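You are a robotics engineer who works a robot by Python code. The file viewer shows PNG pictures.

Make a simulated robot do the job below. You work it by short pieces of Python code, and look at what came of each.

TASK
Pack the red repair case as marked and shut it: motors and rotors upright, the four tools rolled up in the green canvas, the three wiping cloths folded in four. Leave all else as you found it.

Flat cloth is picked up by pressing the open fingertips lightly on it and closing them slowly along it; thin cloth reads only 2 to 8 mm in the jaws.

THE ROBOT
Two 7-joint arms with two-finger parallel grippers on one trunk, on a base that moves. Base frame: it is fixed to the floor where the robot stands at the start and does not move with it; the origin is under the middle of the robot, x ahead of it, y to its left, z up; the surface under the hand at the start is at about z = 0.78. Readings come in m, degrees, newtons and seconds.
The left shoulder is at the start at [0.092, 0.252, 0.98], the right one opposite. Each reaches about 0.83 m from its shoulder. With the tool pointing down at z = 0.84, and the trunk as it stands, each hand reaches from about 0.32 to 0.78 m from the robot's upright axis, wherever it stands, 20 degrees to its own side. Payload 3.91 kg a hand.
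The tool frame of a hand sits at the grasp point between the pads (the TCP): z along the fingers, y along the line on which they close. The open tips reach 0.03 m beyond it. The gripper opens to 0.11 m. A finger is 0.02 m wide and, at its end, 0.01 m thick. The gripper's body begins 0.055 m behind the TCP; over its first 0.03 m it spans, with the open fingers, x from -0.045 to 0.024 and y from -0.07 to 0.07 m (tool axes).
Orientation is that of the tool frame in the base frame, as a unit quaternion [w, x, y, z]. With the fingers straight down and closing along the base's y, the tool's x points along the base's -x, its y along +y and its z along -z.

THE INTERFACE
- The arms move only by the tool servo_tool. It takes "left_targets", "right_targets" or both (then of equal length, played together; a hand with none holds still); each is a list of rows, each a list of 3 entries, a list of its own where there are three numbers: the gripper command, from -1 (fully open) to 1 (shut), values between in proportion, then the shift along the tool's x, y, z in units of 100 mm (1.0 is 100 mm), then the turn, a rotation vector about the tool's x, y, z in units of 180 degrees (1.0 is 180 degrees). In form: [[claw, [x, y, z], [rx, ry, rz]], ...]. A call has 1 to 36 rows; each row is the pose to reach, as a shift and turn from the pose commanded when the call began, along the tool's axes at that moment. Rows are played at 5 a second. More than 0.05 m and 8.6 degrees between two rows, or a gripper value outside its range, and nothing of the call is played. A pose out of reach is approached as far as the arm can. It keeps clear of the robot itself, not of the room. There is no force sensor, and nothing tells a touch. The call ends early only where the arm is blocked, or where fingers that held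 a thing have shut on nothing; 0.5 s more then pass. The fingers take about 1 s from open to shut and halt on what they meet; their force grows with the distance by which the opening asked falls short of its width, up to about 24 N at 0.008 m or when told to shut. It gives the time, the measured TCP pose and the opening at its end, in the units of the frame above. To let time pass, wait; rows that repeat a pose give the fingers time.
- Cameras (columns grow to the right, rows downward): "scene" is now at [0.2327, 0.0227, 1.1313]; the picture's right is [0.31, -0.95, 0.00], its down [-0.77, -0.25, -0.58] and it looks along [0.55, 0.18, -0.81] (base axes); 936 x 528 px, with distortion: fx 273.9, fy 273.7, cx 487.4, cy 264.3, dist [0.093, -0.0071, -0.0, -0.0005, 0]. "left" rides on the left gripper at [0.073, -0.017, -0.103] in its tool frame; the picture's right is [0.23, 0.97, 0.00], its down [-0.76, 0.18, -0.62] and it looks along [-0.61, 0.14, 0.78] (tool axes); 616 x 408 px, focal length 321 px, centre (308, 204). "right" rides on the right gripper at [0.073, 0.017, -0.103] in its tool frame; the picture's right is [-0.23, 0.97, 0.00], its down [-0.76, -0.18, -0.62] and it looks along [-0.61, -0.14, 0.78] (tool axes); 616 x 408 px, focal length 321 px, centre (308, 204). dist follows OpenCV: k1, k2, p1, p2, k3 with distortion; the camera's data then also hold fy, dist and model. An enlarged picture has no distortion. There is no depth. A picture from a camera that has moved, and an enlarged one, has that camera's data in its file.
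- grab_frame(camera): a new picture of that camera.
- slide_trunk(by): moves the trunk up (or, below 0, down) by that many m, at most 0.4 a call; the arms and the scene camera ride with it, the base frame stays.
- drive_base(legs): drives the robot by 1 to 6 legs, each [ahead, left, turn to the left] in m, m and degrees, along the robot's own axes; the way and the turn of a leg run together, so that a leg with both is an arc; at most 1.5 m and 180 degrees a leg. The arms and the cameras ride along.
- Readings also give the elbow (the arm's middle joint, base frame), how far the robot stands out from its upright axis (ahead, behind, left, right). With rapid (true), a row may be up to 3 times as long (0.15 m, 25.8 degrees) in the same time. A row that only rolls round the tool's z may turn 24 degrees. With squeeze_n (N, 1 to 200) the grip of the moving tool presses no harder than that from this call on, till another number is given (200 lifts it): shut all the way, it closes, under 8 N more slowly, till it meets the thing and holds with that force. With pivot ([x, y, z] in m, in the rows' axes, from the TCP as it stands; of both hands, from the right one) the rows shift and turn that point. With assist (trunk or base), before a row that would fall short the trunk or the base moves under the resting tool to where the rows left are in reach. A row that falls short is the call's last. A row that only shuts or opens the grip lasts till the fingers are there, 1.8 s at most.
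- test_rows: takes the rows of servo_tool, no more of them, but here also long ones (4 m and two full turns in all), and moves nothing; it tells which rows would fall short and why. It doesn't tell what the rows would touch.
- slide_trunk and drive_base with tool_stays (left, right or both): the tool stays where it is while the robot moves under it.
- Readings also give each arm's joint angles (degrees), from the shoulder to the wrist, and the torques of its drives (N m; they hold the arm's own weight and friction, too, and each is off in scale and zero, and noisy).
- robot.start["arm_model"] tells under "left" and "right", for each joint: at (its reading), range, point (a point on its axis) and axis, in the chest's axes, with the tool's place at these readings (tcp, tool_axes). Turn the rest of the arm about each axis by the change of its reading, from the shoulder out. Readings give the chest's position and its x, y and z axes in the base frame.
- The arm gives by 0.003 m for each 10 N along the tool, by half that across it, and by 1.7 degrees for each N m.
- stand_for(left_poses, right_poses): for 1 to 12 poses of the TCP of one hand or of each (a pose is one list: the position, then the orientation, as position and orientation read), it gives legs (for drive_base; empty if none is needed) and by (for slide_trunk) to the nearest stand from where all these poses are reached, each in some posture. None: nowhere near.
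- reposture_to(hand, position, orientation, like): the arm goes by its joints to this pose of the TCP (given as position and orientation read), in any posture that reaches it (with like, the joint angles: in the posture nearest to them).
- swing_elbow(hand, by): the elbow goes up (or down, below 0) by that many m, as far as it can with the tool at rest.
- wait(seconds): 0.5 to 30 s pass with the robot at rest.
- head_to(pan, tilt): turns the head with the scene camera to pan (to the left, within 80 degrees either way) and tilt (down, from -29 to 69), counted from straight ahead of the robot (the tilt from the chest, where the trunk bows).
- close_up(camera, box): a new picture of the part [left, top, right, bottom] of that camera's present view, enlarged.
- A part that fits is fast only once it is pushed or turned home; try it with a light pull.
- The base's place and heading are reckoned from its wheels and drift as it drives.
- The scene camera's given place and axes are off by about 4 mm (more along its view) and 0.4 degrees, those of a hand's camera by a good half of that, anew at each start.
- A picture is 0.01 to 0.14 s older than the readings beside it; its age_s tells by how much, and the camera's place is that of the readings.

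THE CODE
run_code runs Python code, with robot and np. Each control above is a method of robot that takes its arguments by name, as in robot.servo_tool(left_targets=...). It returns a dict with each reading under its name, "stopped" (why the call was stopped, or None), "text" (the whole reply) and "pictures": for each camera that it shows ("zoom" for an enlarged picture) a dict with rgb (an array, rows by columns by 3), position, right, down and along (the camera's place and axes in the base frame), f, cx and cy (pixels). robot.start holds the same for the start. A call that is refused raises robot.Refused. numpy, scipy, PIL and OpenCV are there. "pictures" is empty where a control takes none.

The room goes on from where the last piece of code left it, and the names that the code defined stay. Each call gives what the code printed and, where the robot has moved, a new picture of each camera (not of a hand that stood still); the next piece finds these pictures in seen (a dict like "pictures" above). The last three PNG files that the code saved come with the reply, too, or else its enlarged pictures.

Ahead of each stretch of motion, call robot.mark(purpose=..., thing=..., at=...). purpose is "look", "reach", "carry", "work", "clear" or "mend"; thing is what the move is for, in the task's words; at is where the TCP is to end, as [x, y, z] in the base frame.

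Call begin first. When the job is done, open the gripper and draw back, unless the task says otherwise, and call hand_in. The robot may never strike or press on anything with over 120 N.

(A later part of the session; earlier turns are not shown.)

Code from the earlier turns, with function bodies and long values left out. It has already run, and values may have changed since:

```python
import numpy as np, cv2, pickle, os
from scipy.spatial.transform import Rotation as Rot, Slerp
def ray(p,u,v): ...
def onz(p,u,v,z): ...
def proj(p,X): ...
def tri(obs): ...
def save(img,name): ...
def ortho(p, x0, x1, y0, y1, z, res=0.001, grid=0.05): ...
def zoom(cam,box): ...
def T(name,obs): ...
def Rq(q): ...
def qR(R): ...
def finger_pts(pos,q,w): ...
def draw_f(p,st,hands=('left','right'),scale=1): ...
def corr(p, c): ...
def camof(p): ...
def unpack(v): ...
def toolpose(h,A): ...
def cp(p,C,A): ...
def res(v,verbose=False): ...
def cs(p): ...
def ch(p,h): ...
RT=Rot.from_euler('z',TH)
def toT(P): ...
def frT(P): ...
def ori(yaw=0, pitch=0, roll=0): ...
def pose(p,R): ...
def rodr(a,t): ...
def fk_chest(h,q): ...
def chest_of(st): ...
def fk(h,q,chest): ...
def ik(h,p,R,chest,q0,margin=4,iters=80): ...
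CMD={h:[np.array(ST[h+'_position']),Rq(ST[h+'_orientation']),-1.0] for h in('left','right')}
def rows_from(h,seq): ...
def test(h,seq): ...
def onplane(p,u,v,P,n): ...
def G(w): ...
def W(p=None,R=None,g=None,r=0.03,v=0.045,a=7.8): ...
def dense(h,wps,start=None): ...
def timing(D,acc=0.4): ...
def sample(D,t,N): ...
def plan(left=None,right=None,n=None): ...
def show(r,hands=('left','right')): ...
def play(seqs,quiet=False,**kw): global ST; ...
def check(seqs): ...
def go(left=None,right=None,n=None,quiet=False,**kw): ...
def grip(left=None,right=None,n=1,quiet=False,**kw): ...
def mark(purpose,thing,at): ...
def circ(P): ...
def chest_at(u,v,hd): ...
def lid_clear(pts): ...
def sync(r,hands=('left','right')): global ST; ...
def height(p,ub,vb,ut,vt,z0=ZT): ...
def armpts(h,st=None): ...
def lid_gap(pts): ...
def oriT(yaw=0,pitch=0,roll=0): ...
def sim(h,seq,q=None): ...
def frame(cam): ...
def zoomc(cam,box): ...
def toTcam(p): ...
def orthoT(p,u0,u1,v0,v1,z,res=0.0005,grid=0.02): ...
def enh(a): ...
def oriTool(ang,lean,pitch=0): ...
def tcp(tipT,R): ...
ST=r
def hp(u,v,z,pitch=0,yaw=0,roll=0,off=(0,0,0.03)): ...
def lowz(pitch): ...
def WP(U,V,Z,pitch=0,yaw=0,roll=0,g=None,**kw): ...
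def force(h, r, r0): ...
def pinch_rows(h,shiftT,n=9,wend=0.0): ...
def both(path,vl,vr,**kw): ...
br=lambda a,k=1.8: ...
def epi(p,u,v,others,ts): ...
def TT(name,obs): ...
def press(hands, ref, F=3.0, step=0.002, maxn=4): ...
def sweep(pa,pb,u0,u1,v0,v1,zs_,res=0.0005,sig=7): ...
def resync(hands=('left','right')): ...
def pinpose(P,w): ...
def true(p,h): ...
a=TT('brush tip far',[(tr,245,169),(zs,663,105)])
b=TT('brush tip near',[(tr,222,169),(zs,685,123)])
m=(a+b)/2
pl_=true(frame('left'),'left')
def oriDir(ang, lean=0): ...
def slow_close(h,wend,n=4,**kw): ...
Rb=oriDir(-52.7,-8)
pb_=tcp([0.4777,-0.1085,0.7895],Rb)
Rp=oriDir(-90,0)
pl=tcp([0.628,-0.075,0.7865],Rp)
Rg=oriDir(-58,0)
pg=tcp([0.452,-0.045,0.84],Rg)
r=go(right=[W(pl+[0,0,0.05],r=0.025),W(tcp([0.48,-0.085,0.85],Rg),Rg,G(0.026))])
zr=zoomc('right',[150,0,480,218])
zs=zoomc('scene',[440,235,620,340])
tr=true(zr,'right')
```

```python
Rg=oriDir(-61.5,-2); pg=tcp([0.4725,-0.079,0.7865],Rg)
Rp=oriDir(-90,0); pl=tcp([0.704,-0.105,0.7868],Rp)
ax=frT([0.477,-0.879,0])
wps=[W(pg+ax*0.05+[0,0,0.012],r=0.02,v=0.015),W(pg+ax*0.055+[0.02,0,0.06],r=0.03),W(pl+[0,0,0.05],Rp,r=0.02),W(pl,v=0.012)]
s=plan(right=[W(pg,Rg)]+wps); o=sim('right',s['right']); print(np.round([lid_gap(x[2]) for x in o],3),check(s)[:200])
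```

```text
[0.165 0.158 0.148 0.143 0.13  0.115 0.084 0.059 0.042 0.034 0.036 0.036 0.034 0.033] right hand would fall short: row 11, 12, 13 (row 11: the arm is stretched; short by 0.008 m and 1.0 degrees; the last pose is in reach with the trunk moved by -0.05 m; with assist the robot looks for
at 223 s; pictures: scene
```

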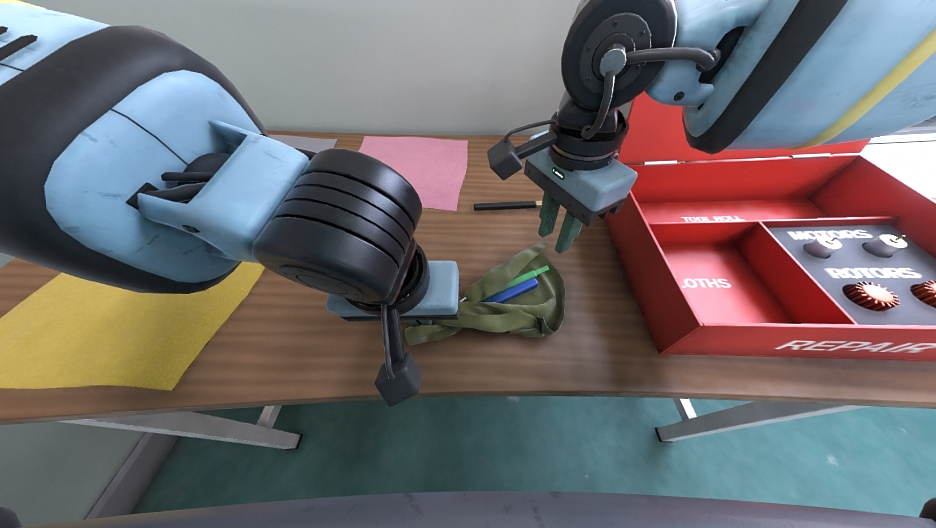

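```python
pl=tcp([0.552,-0.105,0.7868],Rp)
mark('mend','green tool',pg)
r=go(right=[W(pg+[0,0,0.025],Rg,G(0.017),r=0.01,v=0.025),W(pg,v=0.01)])
r=grip(right=1,squeeze_n=20)
assert 0.004<r['right_gripper_width']<0.011
mark('mend','green tool',pl)
r=go(right=[W(pg+ax*0.045+[0,0,0.012],r=0.015,v=0.012),W(pg+ax*0.05+[0.015,0,0.055],r=0.025,v=0.02),W(pl+[0,0,0.05],Rp,r=0.015,v=0.025),W(pl+[0,0,0.02],v=0.015)])
zs=zoomc('scene',[440,190,640,340]); save(br(zs['rgb'],1.4),'b.png')
```

```text
t 225.0 stopped: None
right pos [ 0.4769 -0.0494  0.8166] T [ 0.4727 -0.0804  0.8166] err mm [-0.3 -0.5  0.1] deg [-0.1 -0.   0.1] w 0.0154 q [136.9, 29.1, -97.6, 106.6, -81.0, 83.5, -42.1] elbow [0.3991, -0.3521, 1.029]
t 225.8 stopped: None
right pos [ 0.477  -0.0494  0.8166] T [ 0.4728 -0.0804  0.8166] err mm [-0.2 -0.5  0.1] deg [-0.1 -0.  -0. ] w 0.0072 q [136.9, 29.1, -97.6, 106.6, -81.0, 83.5, -42.1] elbow [0.3991, -0.3521, 1.029]
t 228.8 stopped: None
right pos [ 0.5576 -0.069   0.8377] T [ 0.5519 -0.1052  0.8377] err mm [-0.1 -0.2  0.9] deg [ 0.6 -0.1 -0. ] w 0.007 q [138.1, 26.5, -98.3, 89.2, -79.7, 86.5, -28.3] elbow [0.4031, -0.3382, 1.0391]
at 229 s; pictures: scene, right, b.png
```

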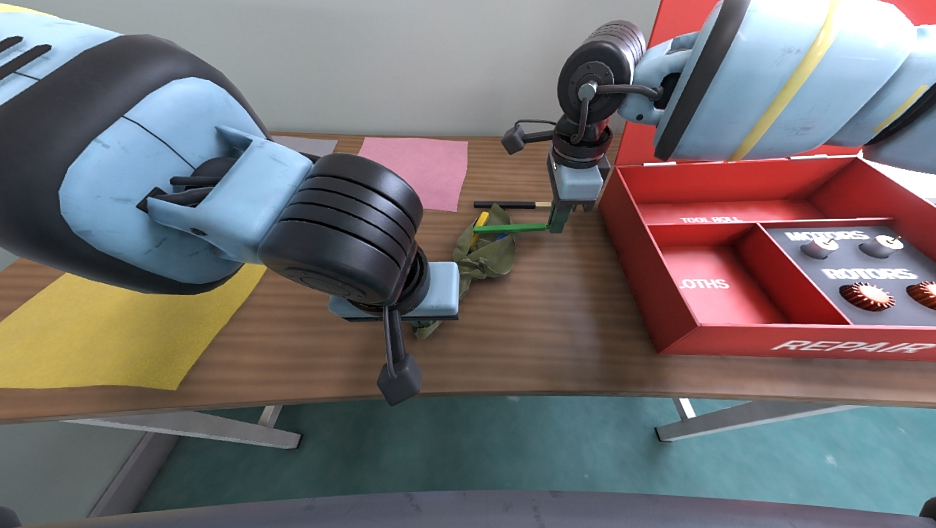

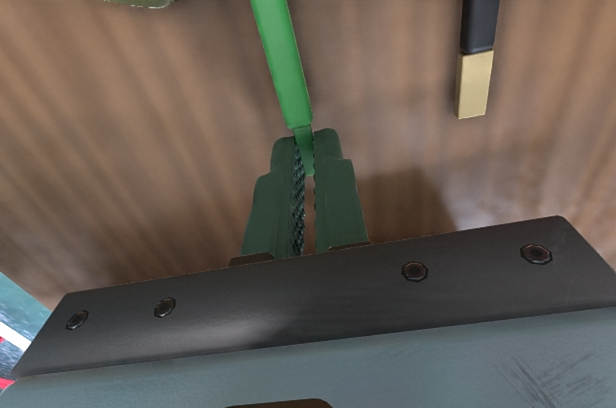

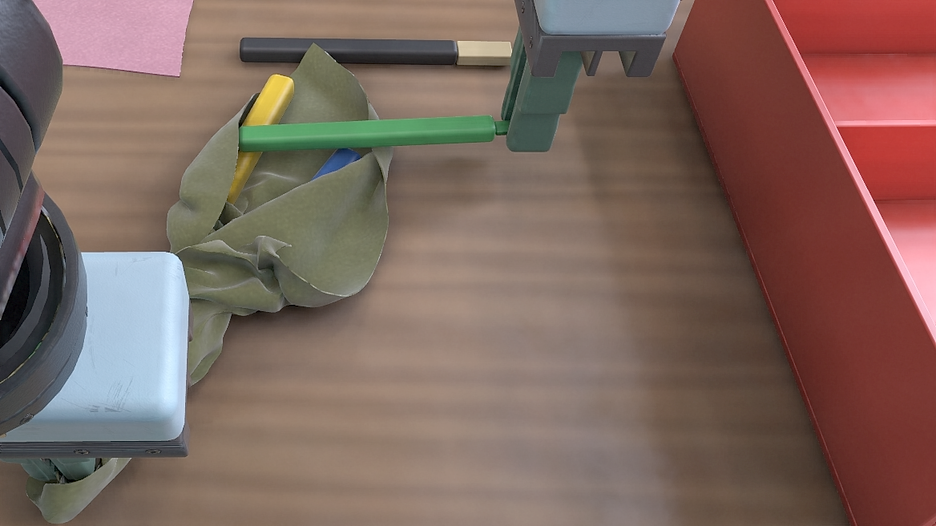

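```python
r=go(left=[WP(0.39,0.13,0.799,12,r=0.02,v=0.012),WP(0.41,0.19,0.799,10,v=0.015)],right=[W(pl+frT([0,-0.025,0.022]),v=0.01)])
zs=zoomc('scene',[360,190,620,340]); save(br(zs['rgb'],1.4),'b.png')
```

```text
t 231.0 stopped: None
left pos [0.3913 0.2145 0.8293] T [0.4045 0.1885 0.8293] err mm [-0.2 -1.5  0.8] deg [-0.1 -0.2 -0.1] w 0.0017 q [148.1, 47.1, -105.9, 133.6, 90.2, -79.2, 85.3] elbow [0.2751, 0.5061, 1.0631]
right pos [ 0.5592 -0.0935  0.8394] T [ 0.5519 -0.1298  0.8394] err mm [-0.1  0.2  0.6] deg [ 0.2 -0.2 -0. ] w 0.007 q [139.5, 29.8, -99.8, 90.9, -79.2, 86.3, -30.1] elbow [0.395, -0.3561, 1.043]
at 231 s; pictures: scene, right, left, b.png
```

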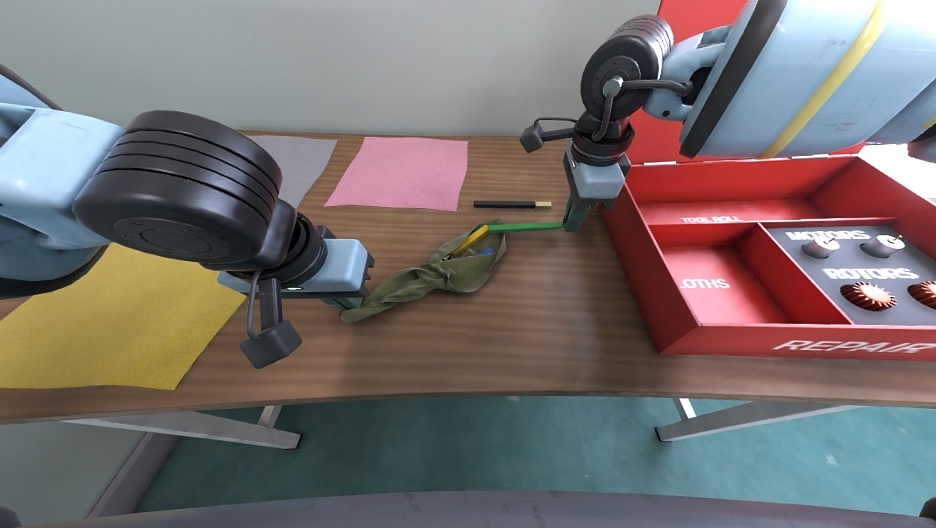

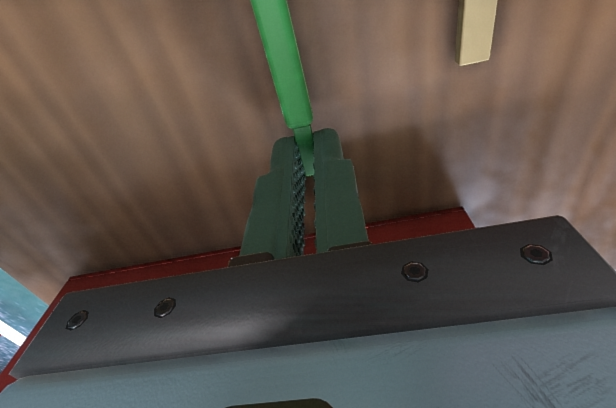

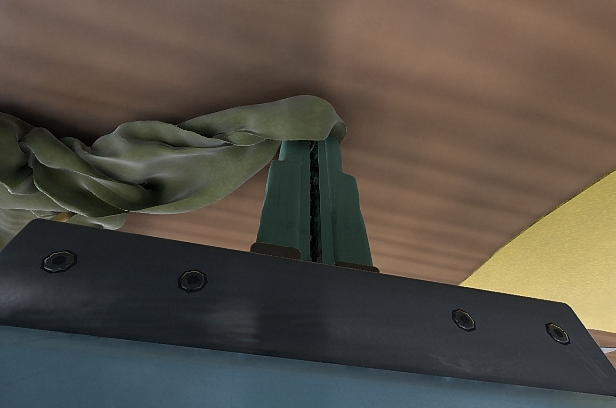

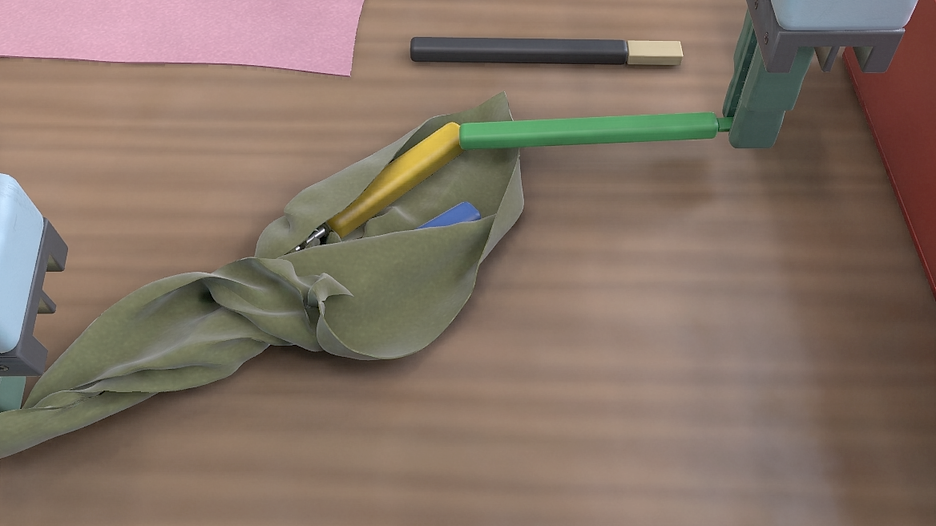

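```python
r=go(left=[WP(0.41,0.255,0.799,10,v=0.015)])
r=go(right=[W(pl+[0,0,0.012],r=0.006,v=0.015),W(pl+[0,0,0.0005],v=0.008)])
r=grip(right=G(0.018),n=1,quiet=True)
Ry=oriDir(-50,0)
mark('mend','yellow screwdriver',tcp([0.51,0.06,0.80],Ry))
r=go(right=[W(pl+[0,0,0.05],r=0.025),W(tcp([0.535,0.02,0.865],Ry),Ry,G(0.03))])
zr=zoomc('right',[130,0,490,238]); save(br(zr['rgb'],1.6),'a.png')
zs=zoomc('scene',[350,215,530,320]); save(br(zs['rgb'],1.4),'b.png')
```

```text
t 232.5 stopped: None
left pos [0.387  0.2794 0.8289] T [0.4044 0.2536 0.8289] err mm [-0.3 -1.5  0.4] deg [-0.1 -0.2 -0.1] w 0.0017 q [148.2, 60.4, -106.5, 135.4, 89.1, -81.3, 74.3] elbow [0.2178, 0.5531, 1.0419]
t 234.3 stopped: None
right pos [ 0.5573 -0.0691  0.8177] T [ 0.5516 -0.1053  0.8177] err mm [-0.4 -0.3  0.4] deg [ 0.4 -0.1 -0. ] w 0.007 q [137.1, 26.5, -100.1, 89.6, -80.6, 84.3, -28.1] elbow [0.4041, -0.3369, 1.031]
t 237.5 stopped: None
right pos [0.5327 0.0541 0.8949] T [0.5351 0.0192 0.8949] err mm [ 0.1 -0.8 -0.1] deg [-0.2  0.2 -0. ] w 0.0312 q [141.5, 7.7, -92.8, 76.4, -75.5, 92.8, -61.2] elbow [0.4129, -0.2289, 1.0628]
at 238 s; pictures: scene, right, left, a.png, b.png
```

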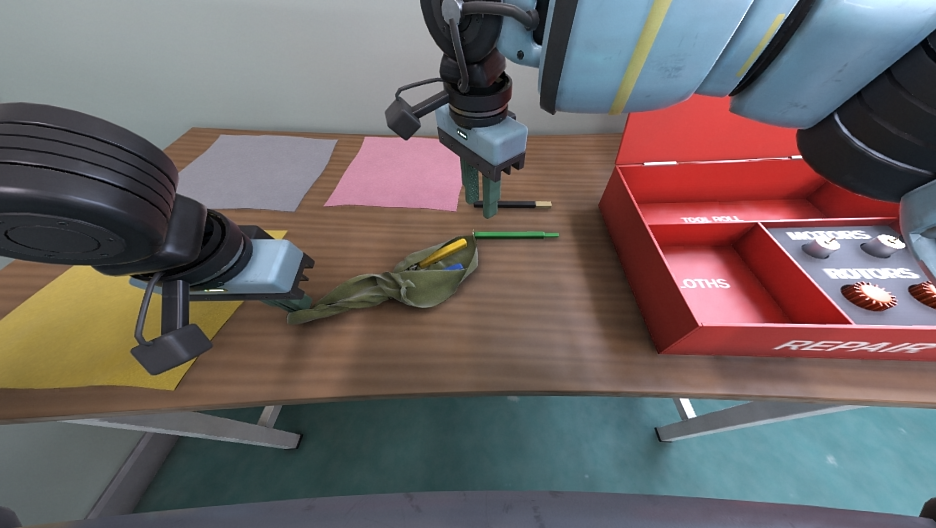

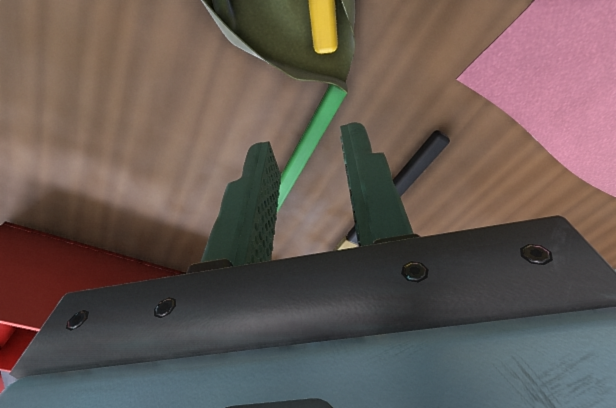

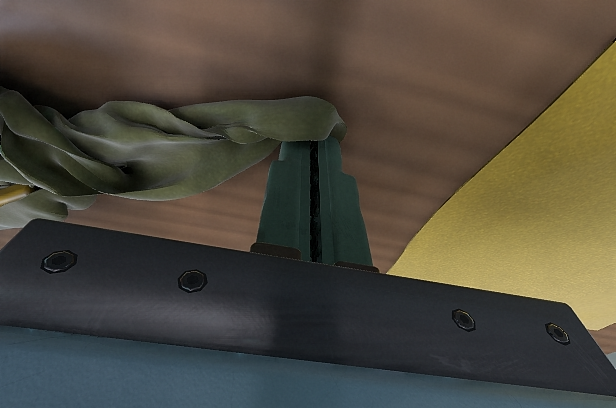

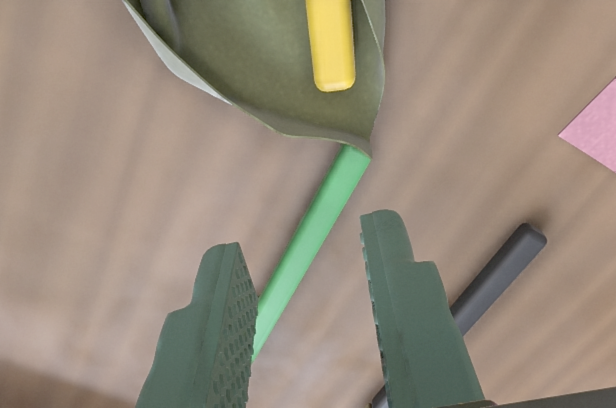

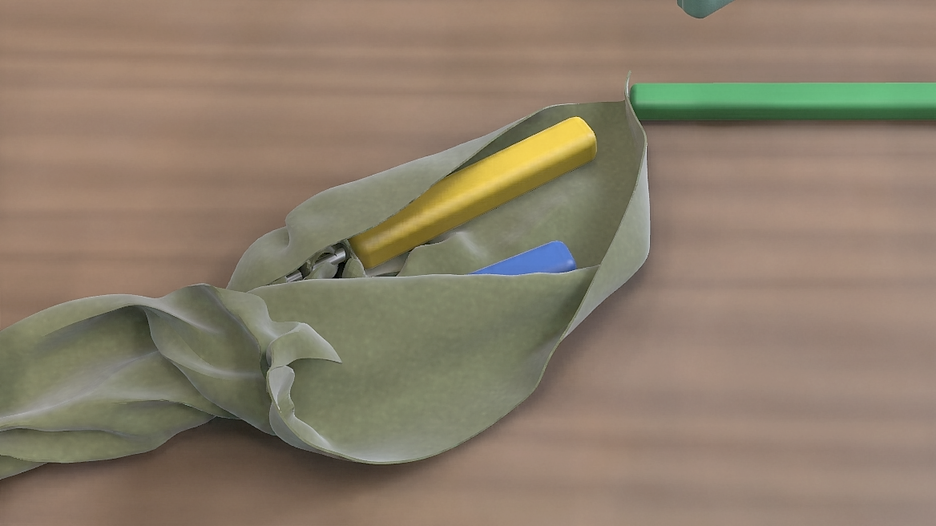

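```python
tr=true(zr,'right')
b=TT('butt top',[(tr,335,80),(zs,577,127)])
zl=true(zoomc('left',[0,130,150,230]),'left'); save(br(zl['rgb'],1.8),'a.png')
for z in (0.795,0.80,0.805,0.81,0.815):
    X=toT(onz(zs,355,243,z)); print(z,X,np.linalg.norm(X-b),proj(zl,frT(X)),toT(onz(tr,329,2,z)))
print(toT(onz(zs,570,255,0.795)))
```

```text
butt top [0.5302 0.0487 0.7966] [0.0018 0.0018]
0.795 [0.4836 0.1148 0.795 ] 0.08090780512296479 [[129.9399 248.5949]] [0.5174 0.0688 0.795 ]
0.8 [0.4798 0.1133 0.8   ] 0.08202864473762052 [[ 82.7216 254.052 ]] [0.517  0.0692 0.8   ]
0.805 [0.4759 0.1117 0.805 ] 0.08364259304721419 [[ 31.9597 259.9187]] [0.5166 0.0696 0.805 ]
0.81 [0.472  0.1102 0.81  ] 0.08572180219949317 [[-22.7603 266.2428]] [0.5162 0.07   0.81  ]
0.815 [0.4681 0.1086 0.815 ] 0.08823338687533303 [[-81.9201 273.0801]] [0.5158 0.0705 0.815 ]
[0.4785 0.0469 0.795 ]
at 238 s; pictures: a.png
```

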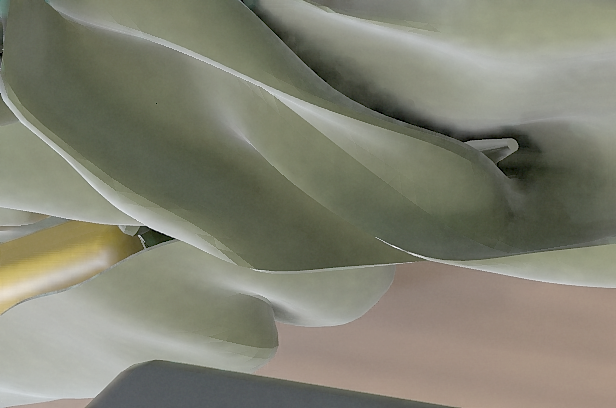

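```python
Ry=oriDir(-53,0); py=tcp([0.5205,0.0612,0.7872],Ry)
r=go(right=[W(py+[0,0,0.03],Ry,G(0.024),r=0.012,v=0.025),W(py,v=0.012)])
r=grip(right=1,squeeze_n=200)
assert 0.010<r['right_gripper_width']<0.019
ax=frT([0.55,-0.835,0]); r0=ST
r=go(right=[W(py+ax*0.015+[0,0,0.016],r=0.008,v=0.008),W(py+ax*0.065+[0,0,0.022],v=0.008)])
print(force('left',r,r0),force('right',r,r0))
zs=zoomc('scene',[290,205,530,340]); save(br(zs['rgb'],1.4),'b.png')
```

```text
t 239.5 stopped: None
right pos [0.515  0.0942 0.8168] T [0.52   0.0604 0.8168] err mm [-0.4 -0.8 -0.4] deg [-0.   0.3  0.1] w 0.0241 q [134.9, 2.3, -96.5, 76.5, -80.5, 86.1, -53.7] elbow [0.4191, -0.1979, 1.0241]
t 240.4 stopped: None
right pos [0.5151 0.0943 0.8172] T [0.5202 0.0605 0.8172] err mm [-0.3 -0.7  0. ] deg [-0.   0.3  0.1] w 0.0129 q [134.9, 2.4, -96.5, 76.5, -80.5, 86.0, -53.6] elbow [0.4191, -0.1979, 1.0241]
t 242.9 stopped: None
right pos [0.5541 0.043  0.8394] T [0.5557 0.0068 0.8394] err mm [-0.5 -0.2  0.2] deg [0.1 0.2 0.1] w 0.0129 q [137.3, 8.6, -96.8, 75.1, -78.4, 87.6, -61.5] elbow [0.419, -0.2341, 1.0361]
[-2.3  3.5  0.9] [ 2.8 -3.4  1.1]
at 243 s; pictures: scene, right, b.png
```

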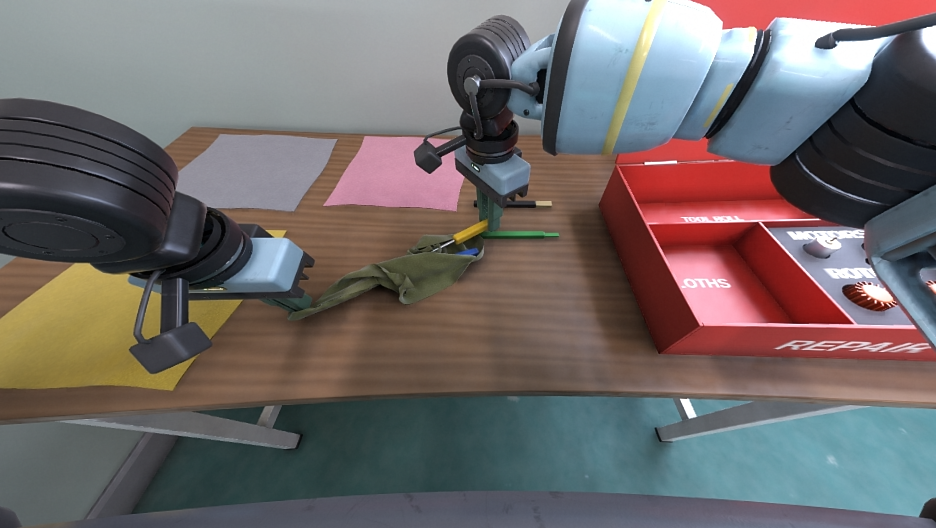

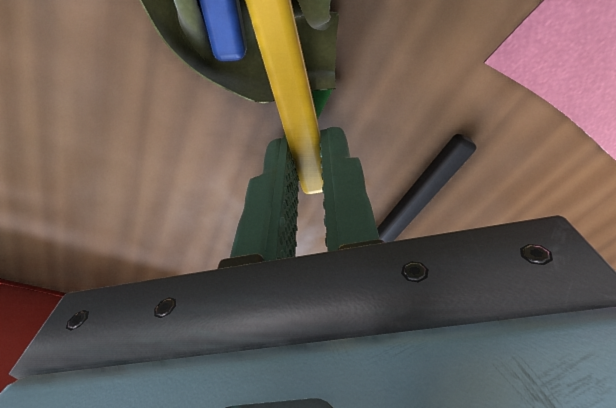

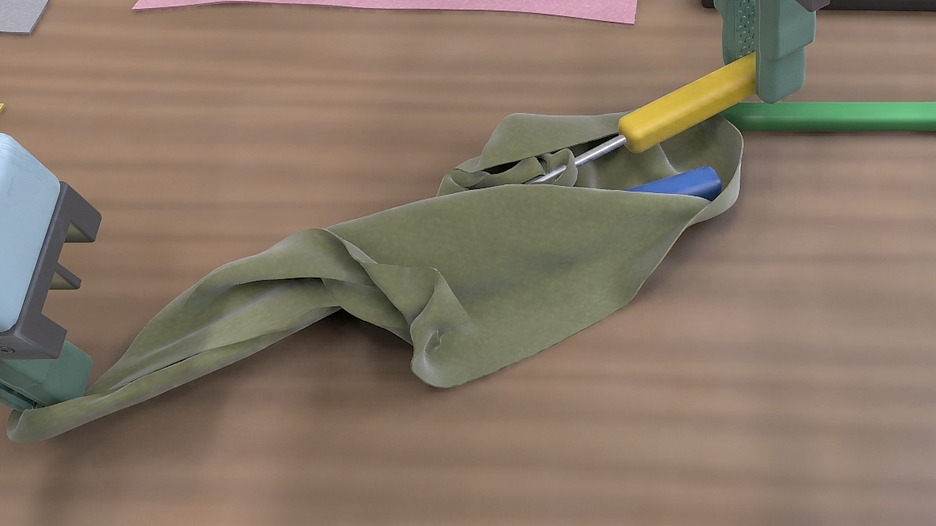

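```python
r=go(right=[W(py+ax*0.115+[0,0,0.026],v=0.008)])
print(force('left',r,r0),force('right',r,r0))
zs=zoomc('scene',[300,195,540,330]); save(br(zs['rgb'],1.4),'b.png')
```

```text
t 246.7 stopped: None
right pos [0.5849 0.0029 0.8426] T [ 0.5838 -0.0353  0.8426] err mm [ 0.1 -0.4 -0.6] deg [0.  0.1 0.1] w 0.0129 q [137.1, 12.5, -96.9, 72.2, -78.9, 88.8, -68.0] elbow [0.4191, -0.2571, 1.0341]
[ 0.1 -0.  -0.2] [0.7 1.5 1.6]
at 247 s; pictures: scene, right, b.png
```

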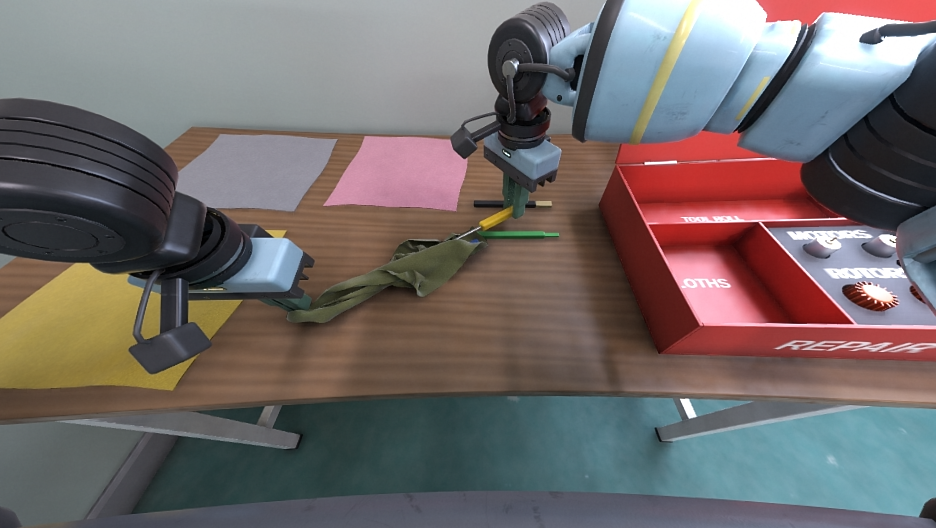

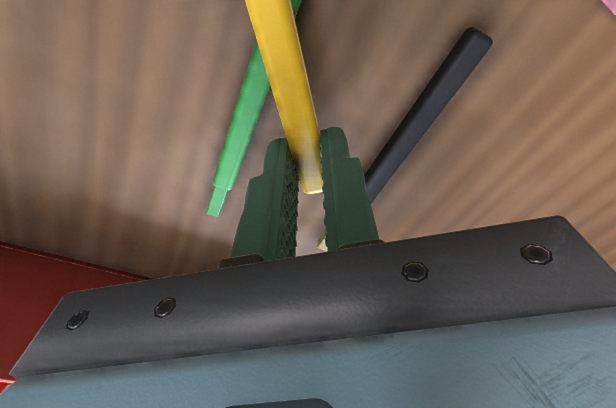

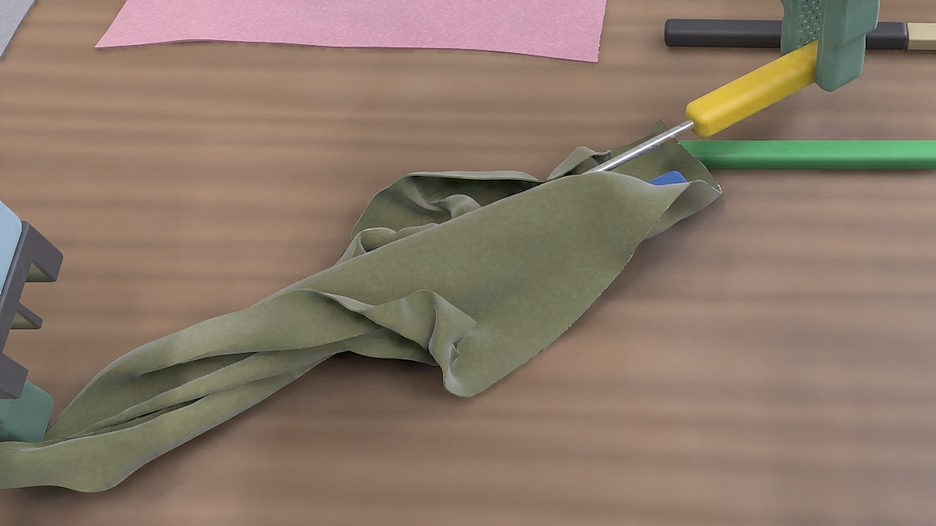

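```python
pr=frame('right')
print('black butt',toT(onz(pr,481,36,0.792)),'black',toT(onz(pr,375,185,0.792)),'green end',toT(onz(pr,222,188,0.791)),'green',toT(onz(pr,262,60,0.791)),'yel butt',toT(onz(pr,312,190,0.824)),toT(CMD['right'][0]))
pl=tcp([0.603,-0.113,0.7876],Rp)
r=go(right=[W(py+ax*0.145+[0,0,0.035],r=0.015,v=0.012),W(pl+[0,0,0.035],Rp,r=0.01,v=0.02),W(pl+[0,0,0.018],v=0.012)])
zs=zoomc('scene',[340,190,600,337]); save(br(zs['rgb'],1.4),'b.png')
save(orthoT(frame('right'),0.52,0.68,-0.16,0.0,0.795,res=0.0003),'a.png')
```

```text
black butt [0.6328 0.0356 0.792 ] black [ 0.6321 -0.05    0.792 ] green end [ 0.5515 -0.0891  0.791 ] green [ 0.5501 -0.012   0.791 ] yel butt [ 0.5906 -0.0471  0.824 ] [ 0.5837 -0.0348  0.8432]
t 249.4 stopped: None
right pos [ 0.6088 -0.0741  0.8355] T [ 0.6027 -0.1137  0.8355] err mm [-0.3 -0.7 -0.1] deg [-0.2  0.3  0.1] w 0.0129 q [137.6, 21.6, -99.7, 74.3, -78.7, 87.6, -38.6] elbow [0.4112, -0.3102, 1.034]
at 249 s; pictures: scene, right, b.png, a.png
```

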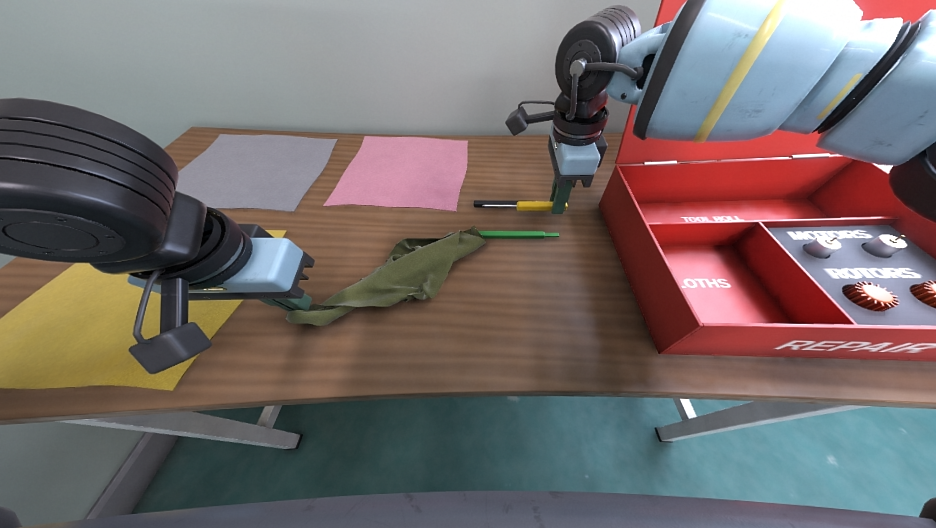

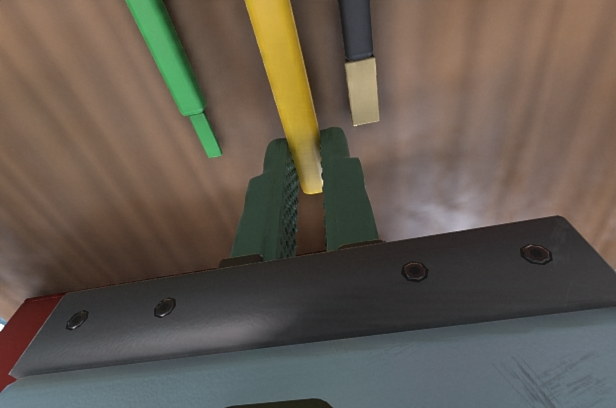

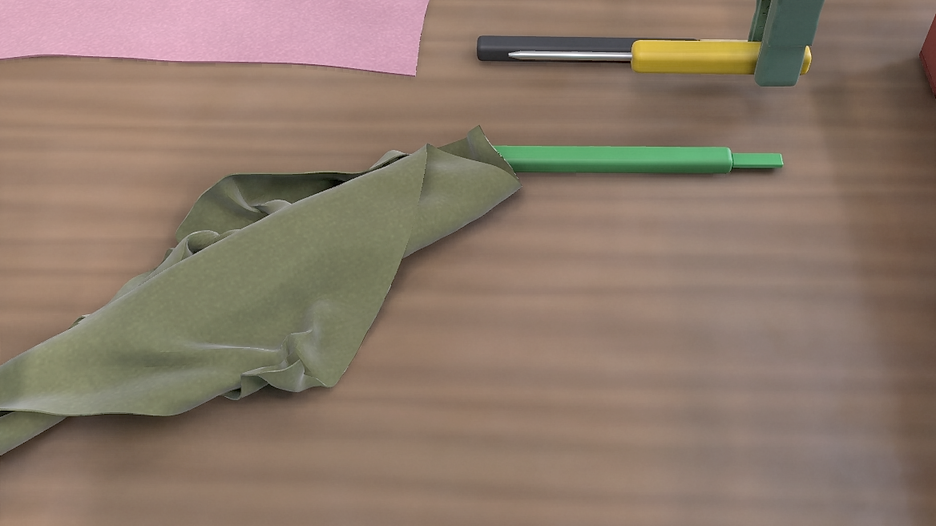

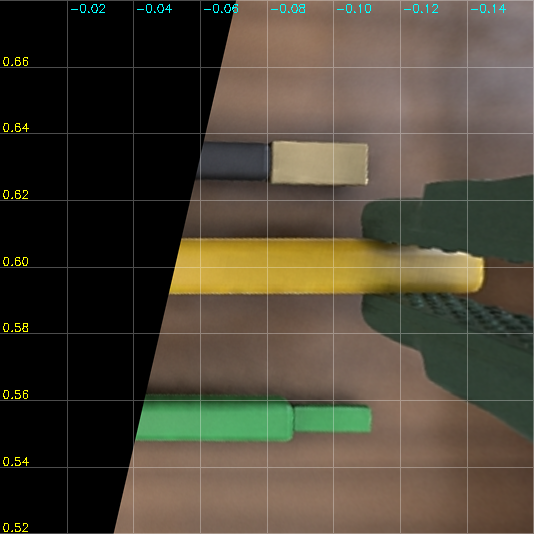

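```python
pl=tcp([0.6065,-0.113,0.7874],Rp)
r=go(right=[W(pl,v=0.008)])
r=grip(right=G(0.018),n=1,quiet=True)
mark('mend','green canvas',tcp([0.53,0.05,0.80],Ry))
r=go(right=[W(pl+[0,0,0.05],r=0.025),W(tcp([0.53,0.05,0.875],oriDir(-30)),oriDir(-30),G(0.05))])
zr=zoomc('right',[180,0,616,288]); save(br(zr['rgb'],1.6),'a.png')
zs=zoomc('scene',[280,215,500,339]); save(br(zs['rgb'],1.5),'b.png')
zl=zoomc('left',[0,60,380,260]); save(br(zl['rgb'],1.8),'c.png')
```

```text
t 250.5 stopped: None
right pos [ 0.6123 -0.0733  0.8175] T [ 0.6062 -0.1131  0.8175] err mm [-0.3 -0.1  0.1] deg [-0.2  0.3  0.2] w 0.0129 q [135.9, 21.2, -100.2, 73.5, -79.8, 86.1, -39.0] elbow [0.413, -0.3071, 1.024]
t 254.1 stopped: None
right pos [0.5261 0.0842 0.9049] T [0.5305 0.0497 0.9049] err mm [ 0.5 -0.3 -0.1] deg [-0.2  0.2  0.1] w 0.049 q [141.3, 2.6, -90.8, 71.8, -76.0, 94.6, -80.6] elbow [0.4111, -0.2001, 1.064]
at 254 s; pictures: scene, right, a.png, b.png, c.png
```

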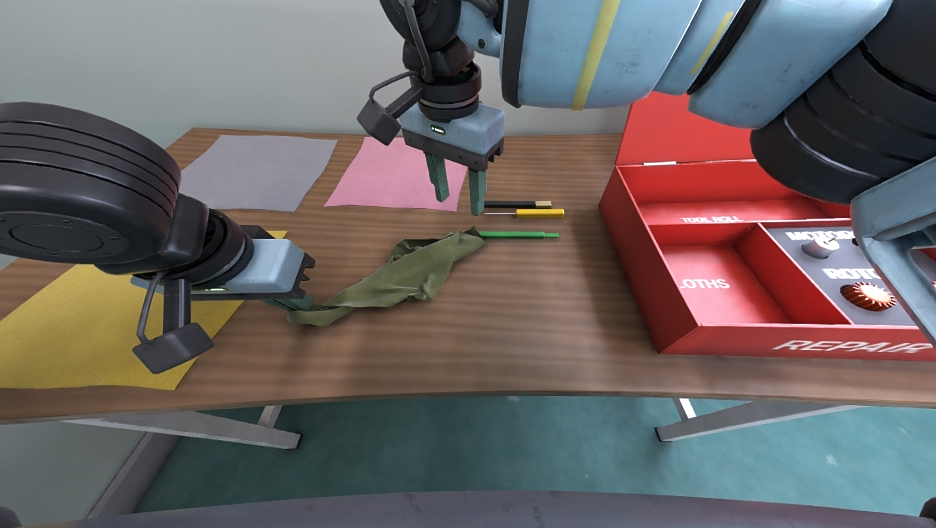

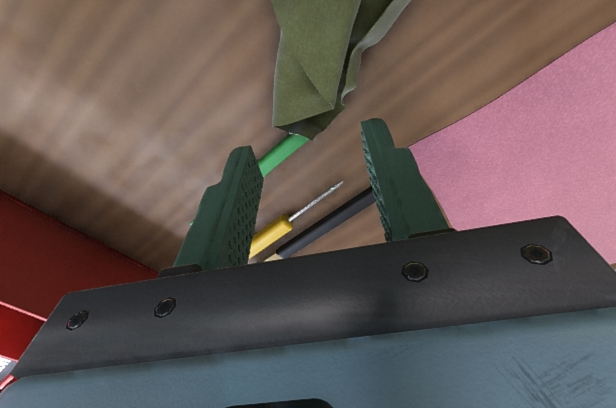

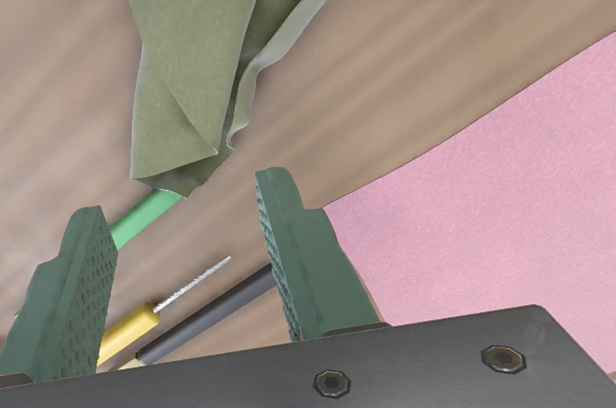

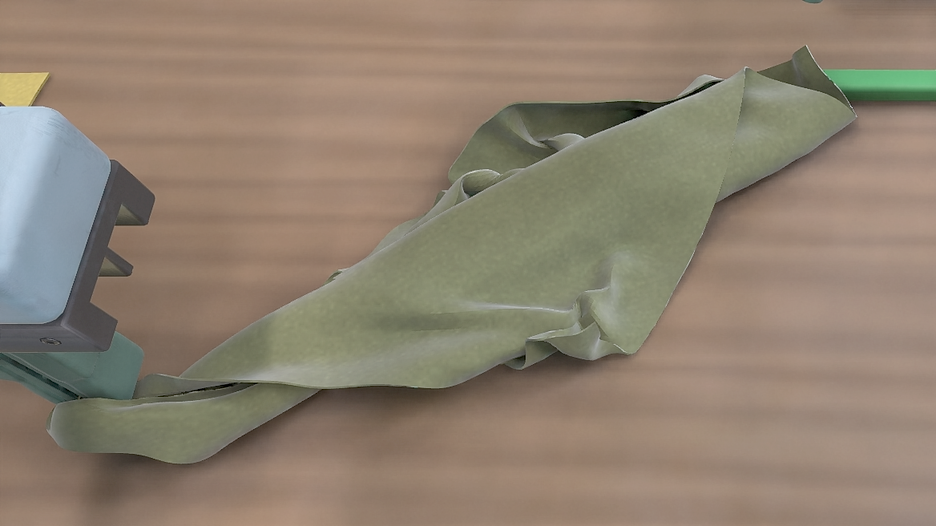

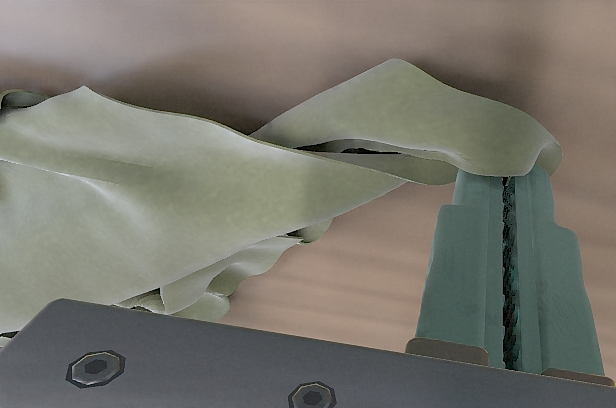

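```python
za=zoomc('scene',[385,268,455,312]); save(br(za['rgb'],1.6),'a.png')
zb=zoomc('left',[0,60,120,140]); save(br(zb['rgb'],1.8),'b.png')
save(br(orthoT(zs,0.36,0.58,0.0,0.3,0.79,res=0.0003),1.5),'c.png')
```

```text
at 254 s; pictures: a.png, b.png, c.png
```

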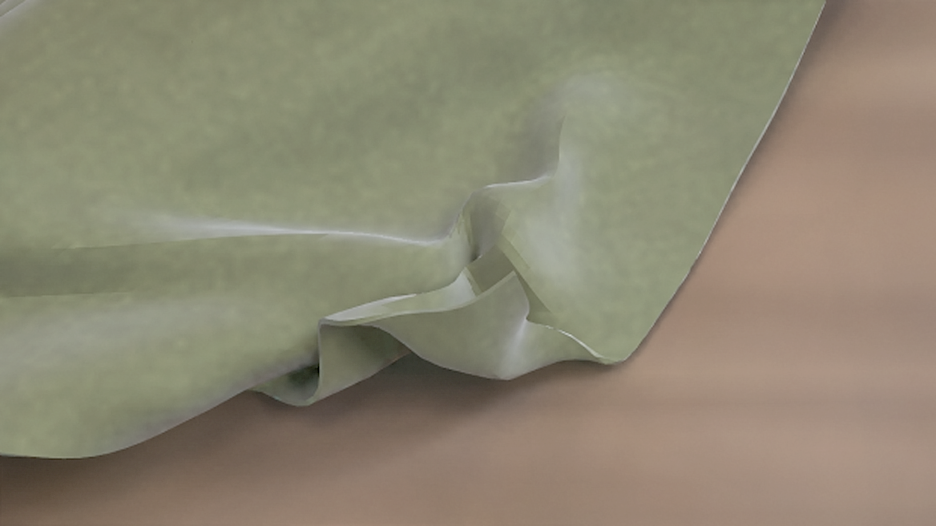

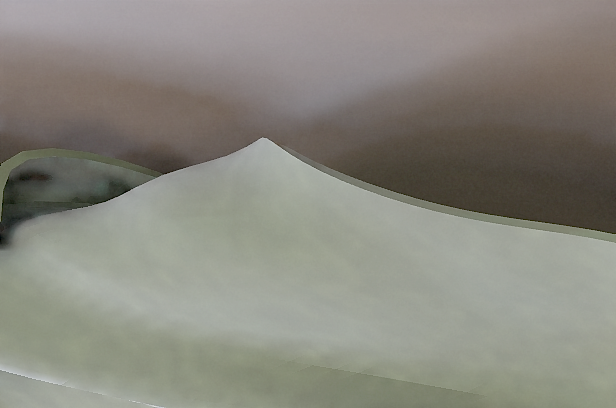

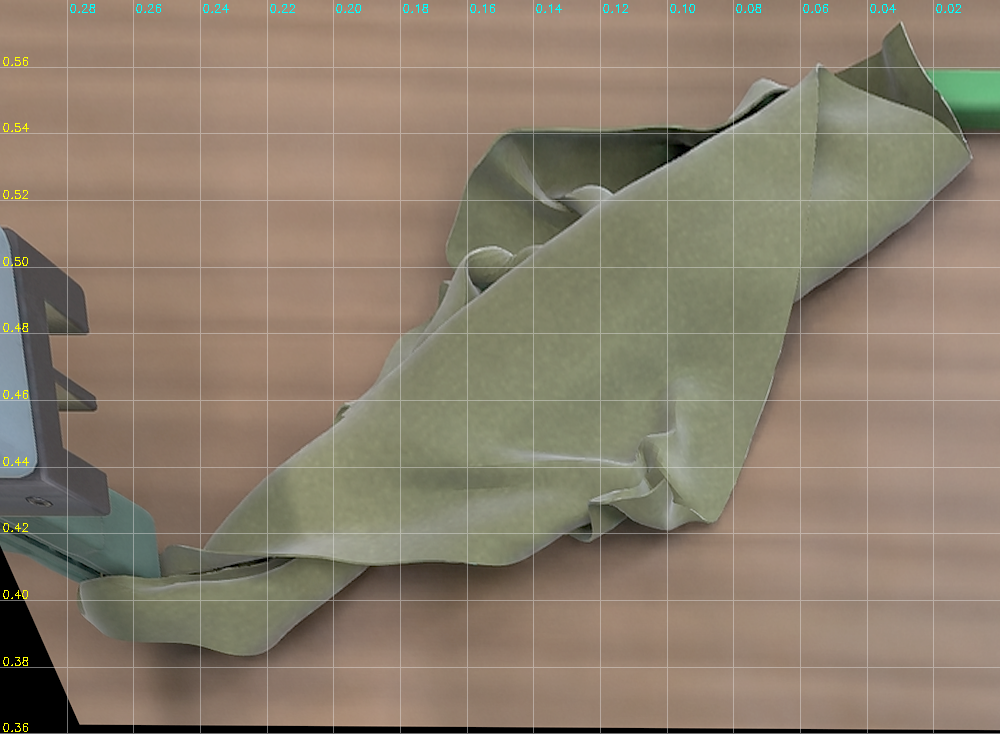

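```python
mark('mend','green canvas',hp(0.456,0.083,0.785,0,-109)[0])
r=go(right=[WP(0.458,0.083,0.83,0,-109,g=G(0.03),r=0.02),WP(0.457,0.083,0.805,0,-109,r=0.01,v=0.02),WP(0.457,0.083,0.7865,0,-109,v=0.008)])
r0=ST; r=press(['right'],r0,F=3,step=0.002)
def pinch(hands,shift=None,n=7,wend=0.0):
    s={}
    for h in hands:
        sh=(shift or {}).get(h,[0,0,0]); rows=pinch_rows(h,sh,n,wend); e=CMD[h][1].apply([1,0,0])
        s[h]=[(p+e*0.0003*((i%2)*2-1)*(i<n-1),R,g_) for i,(p,R,g_) in enumerate(rows)]
    return play(s)
r=pinch(['right'],wend=0.0005)
r=go(left=[WP(0.41,0.255,0.83,10,r=0.02,v=0.015),WP(0.44,0.25,0.92,20,v=0.02)],right=[WP(0.455,0.083,0.82,0,-105,r=0.02,v=0.015),WP(0.45,0.07,0.92,10,-90,v=0.02)])
zs=zoomc('scene',[230,170,540,345]); save(br(zs['rgb'],1.5),'b.png')
```

```text
t 257.5 stopped: None
right pos [0.4505 0.1121 0.8164] T [0.4569 0.0825 0.8164] err mm [-0.1 -0.5 -0.1] deg [-0.1  0.1  0.1] w 0.03 q [141.1, 0.8, -101.6, 88.1, -75.1, 79.6, 13.3] elbow [0.4118, -0.1901, 1.0551]
right F [-0.3  1.6 -2.2] err z 0.8 cmd tip [0.457  0.083  0.7834]
t 266.0 stopped: None
right pos [0.4504 0.1124 0.8141] T [0.4568 0.0828 0.8141] err mm [-0.2 -0.2  0.7] deg [ 0.1 -0.1  0.1] w 0.0017 q [140.9, 0.9, -101.7, 88.3, -75.6, 79.2, 13.6] elbow [0.4117, -0.1898, 1.054]
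t 268.2 stopped: None
left pos [0.4121 0.276  0.9487] T [0.4292 0.2485 0.9487] err mm [-0.4 -1.5  0.5] deg [-0.2  0.1 -0.2] w 0.0017 q [151.1, 58.4, -87.2, 130.0, 96.1, -93.4, 71.7] elbow [0.2198, 0.5461, 1.064]
right pos [0.4394 0.0978 0.9498] T [0.4448 0.0689 0.9498] err mm [ 0.1 -1.1  0.3] deg [0.1 0.3 0.1] w 0.0017 q [153.1, 4.6, -91.6, 92.9, -73.5, 88.8, -2.1] elbow [0.3889, -0.213, 1.1282]
at 268 s; pictures: scene, right, left, b.png
```

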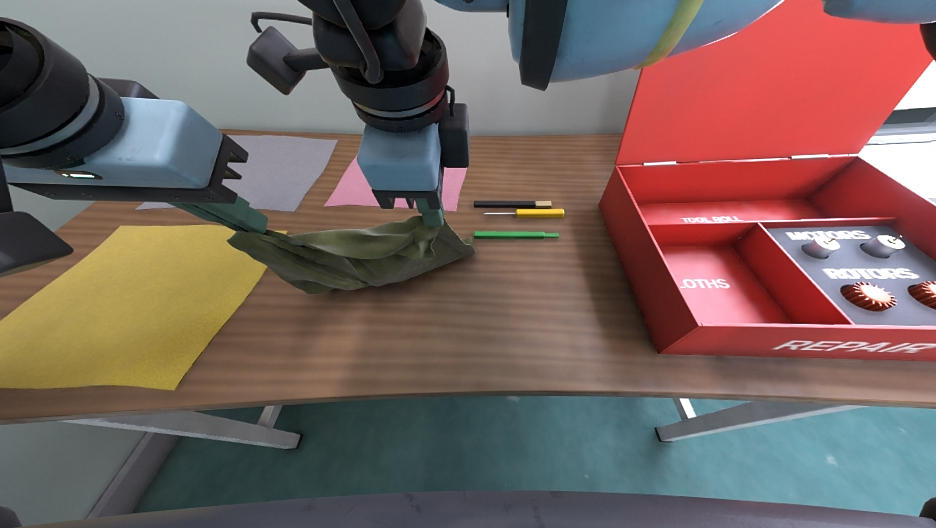

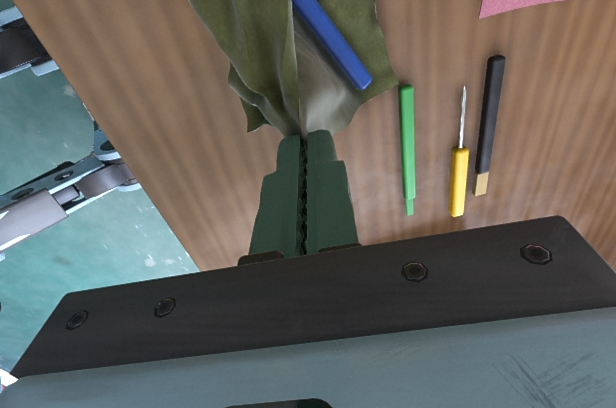

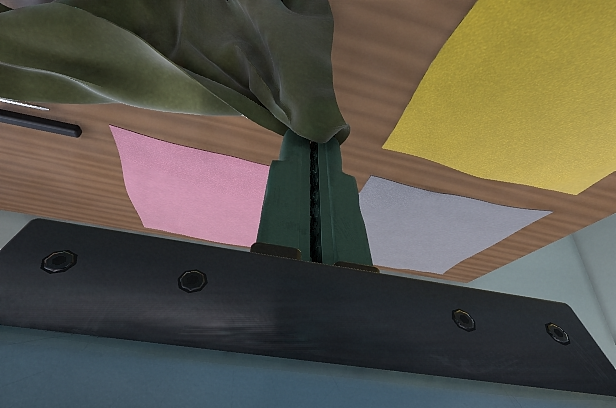

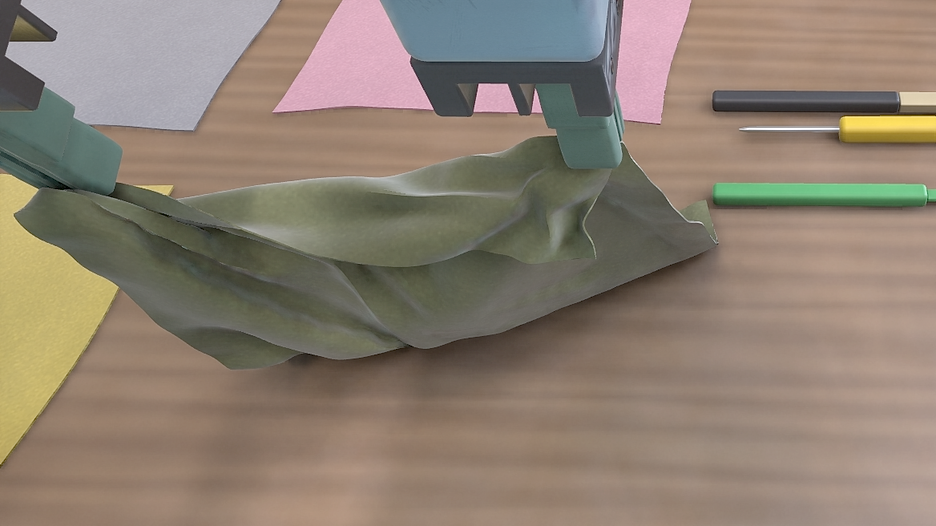

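```python
r=go(left=[WP(0.395,0.255,0.87,15,r=0.03,v=0.02),WP(0.365,0.262,0.815,12,r=0.015,v=0.02),WP(0.36,0.264,0.795,12,v=0.012)],right=[WP(0.40,0.07,0.87,8,-90,r=0.03,v=0.02),WP(0.365,0.07,0.815,6,-90,r=0.015,v=0.02),WP(0.358,0.07,0.795,5,-90,v=0.012)])
zl=zoomc('left',[0,40,420,300]); save(br(zl['rgb'],1.8),'a.png')
r=go(left=[WP(0.36,0.272,0.797,12,g=G(0.026),r=0.003,v=0.004),WP(0.36,0.28,0.85,12,r=0.02,v=0.02),WP(0.42,0.36,0.89,5,g=G(0.034),v=0.035)],right=[WP(0.358,0.07,0.798,5,-90,g=G(0.022),r=0.003,v=0.004),WP(0.36,0.065,0.85,5,-85,r=0.02,v=0.02),WP(0.50,0.03,0.87,0,-50,g=G(0.028),v=0.035)])
zs=zoomc('scene',[240,215,540,384]); save(br(zs['rgb'],1.5),'b.png')
```

```text
left hand would fall short: row 7, 8, 9 (row 7: joint 4 at its end (1 is at the shoulder); short by 0.009 m and 0.0 degrees; the last pose is in reach with the trunk moved by 0.1 m; with assist the robot looks for a place from which the rows are in reach)
Traceback (most recent call last):
  File "code109", line 2, in <module>
    r=go(left=[WP(0.395,0.255,0.87,15,r=0.03,v=0.02),WP(0.365,0.262,0.815,12,r=0.015,v=0.02),WP(0.36,0.264,0.795,12,v=0.012)],right=[WP(0.40,0.07,0.87,8,-90,r=0.03,v=0.02),WP(0.365,0.07,0.815,6,-90,r=0.015,v=0.02),WP(0.358,0.07,0.795,5,-90,v=0.012)])
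  File "code13", line 71, in go
    if 'fall short' in t: print(t); raise RuntimeError('not in reach')
                                    ^^^^^^^^^^^^^^^^^^^^^^^^^^^^^^^^^^
RuntimeError: not in reach
at 269 s; pictures: scene
```

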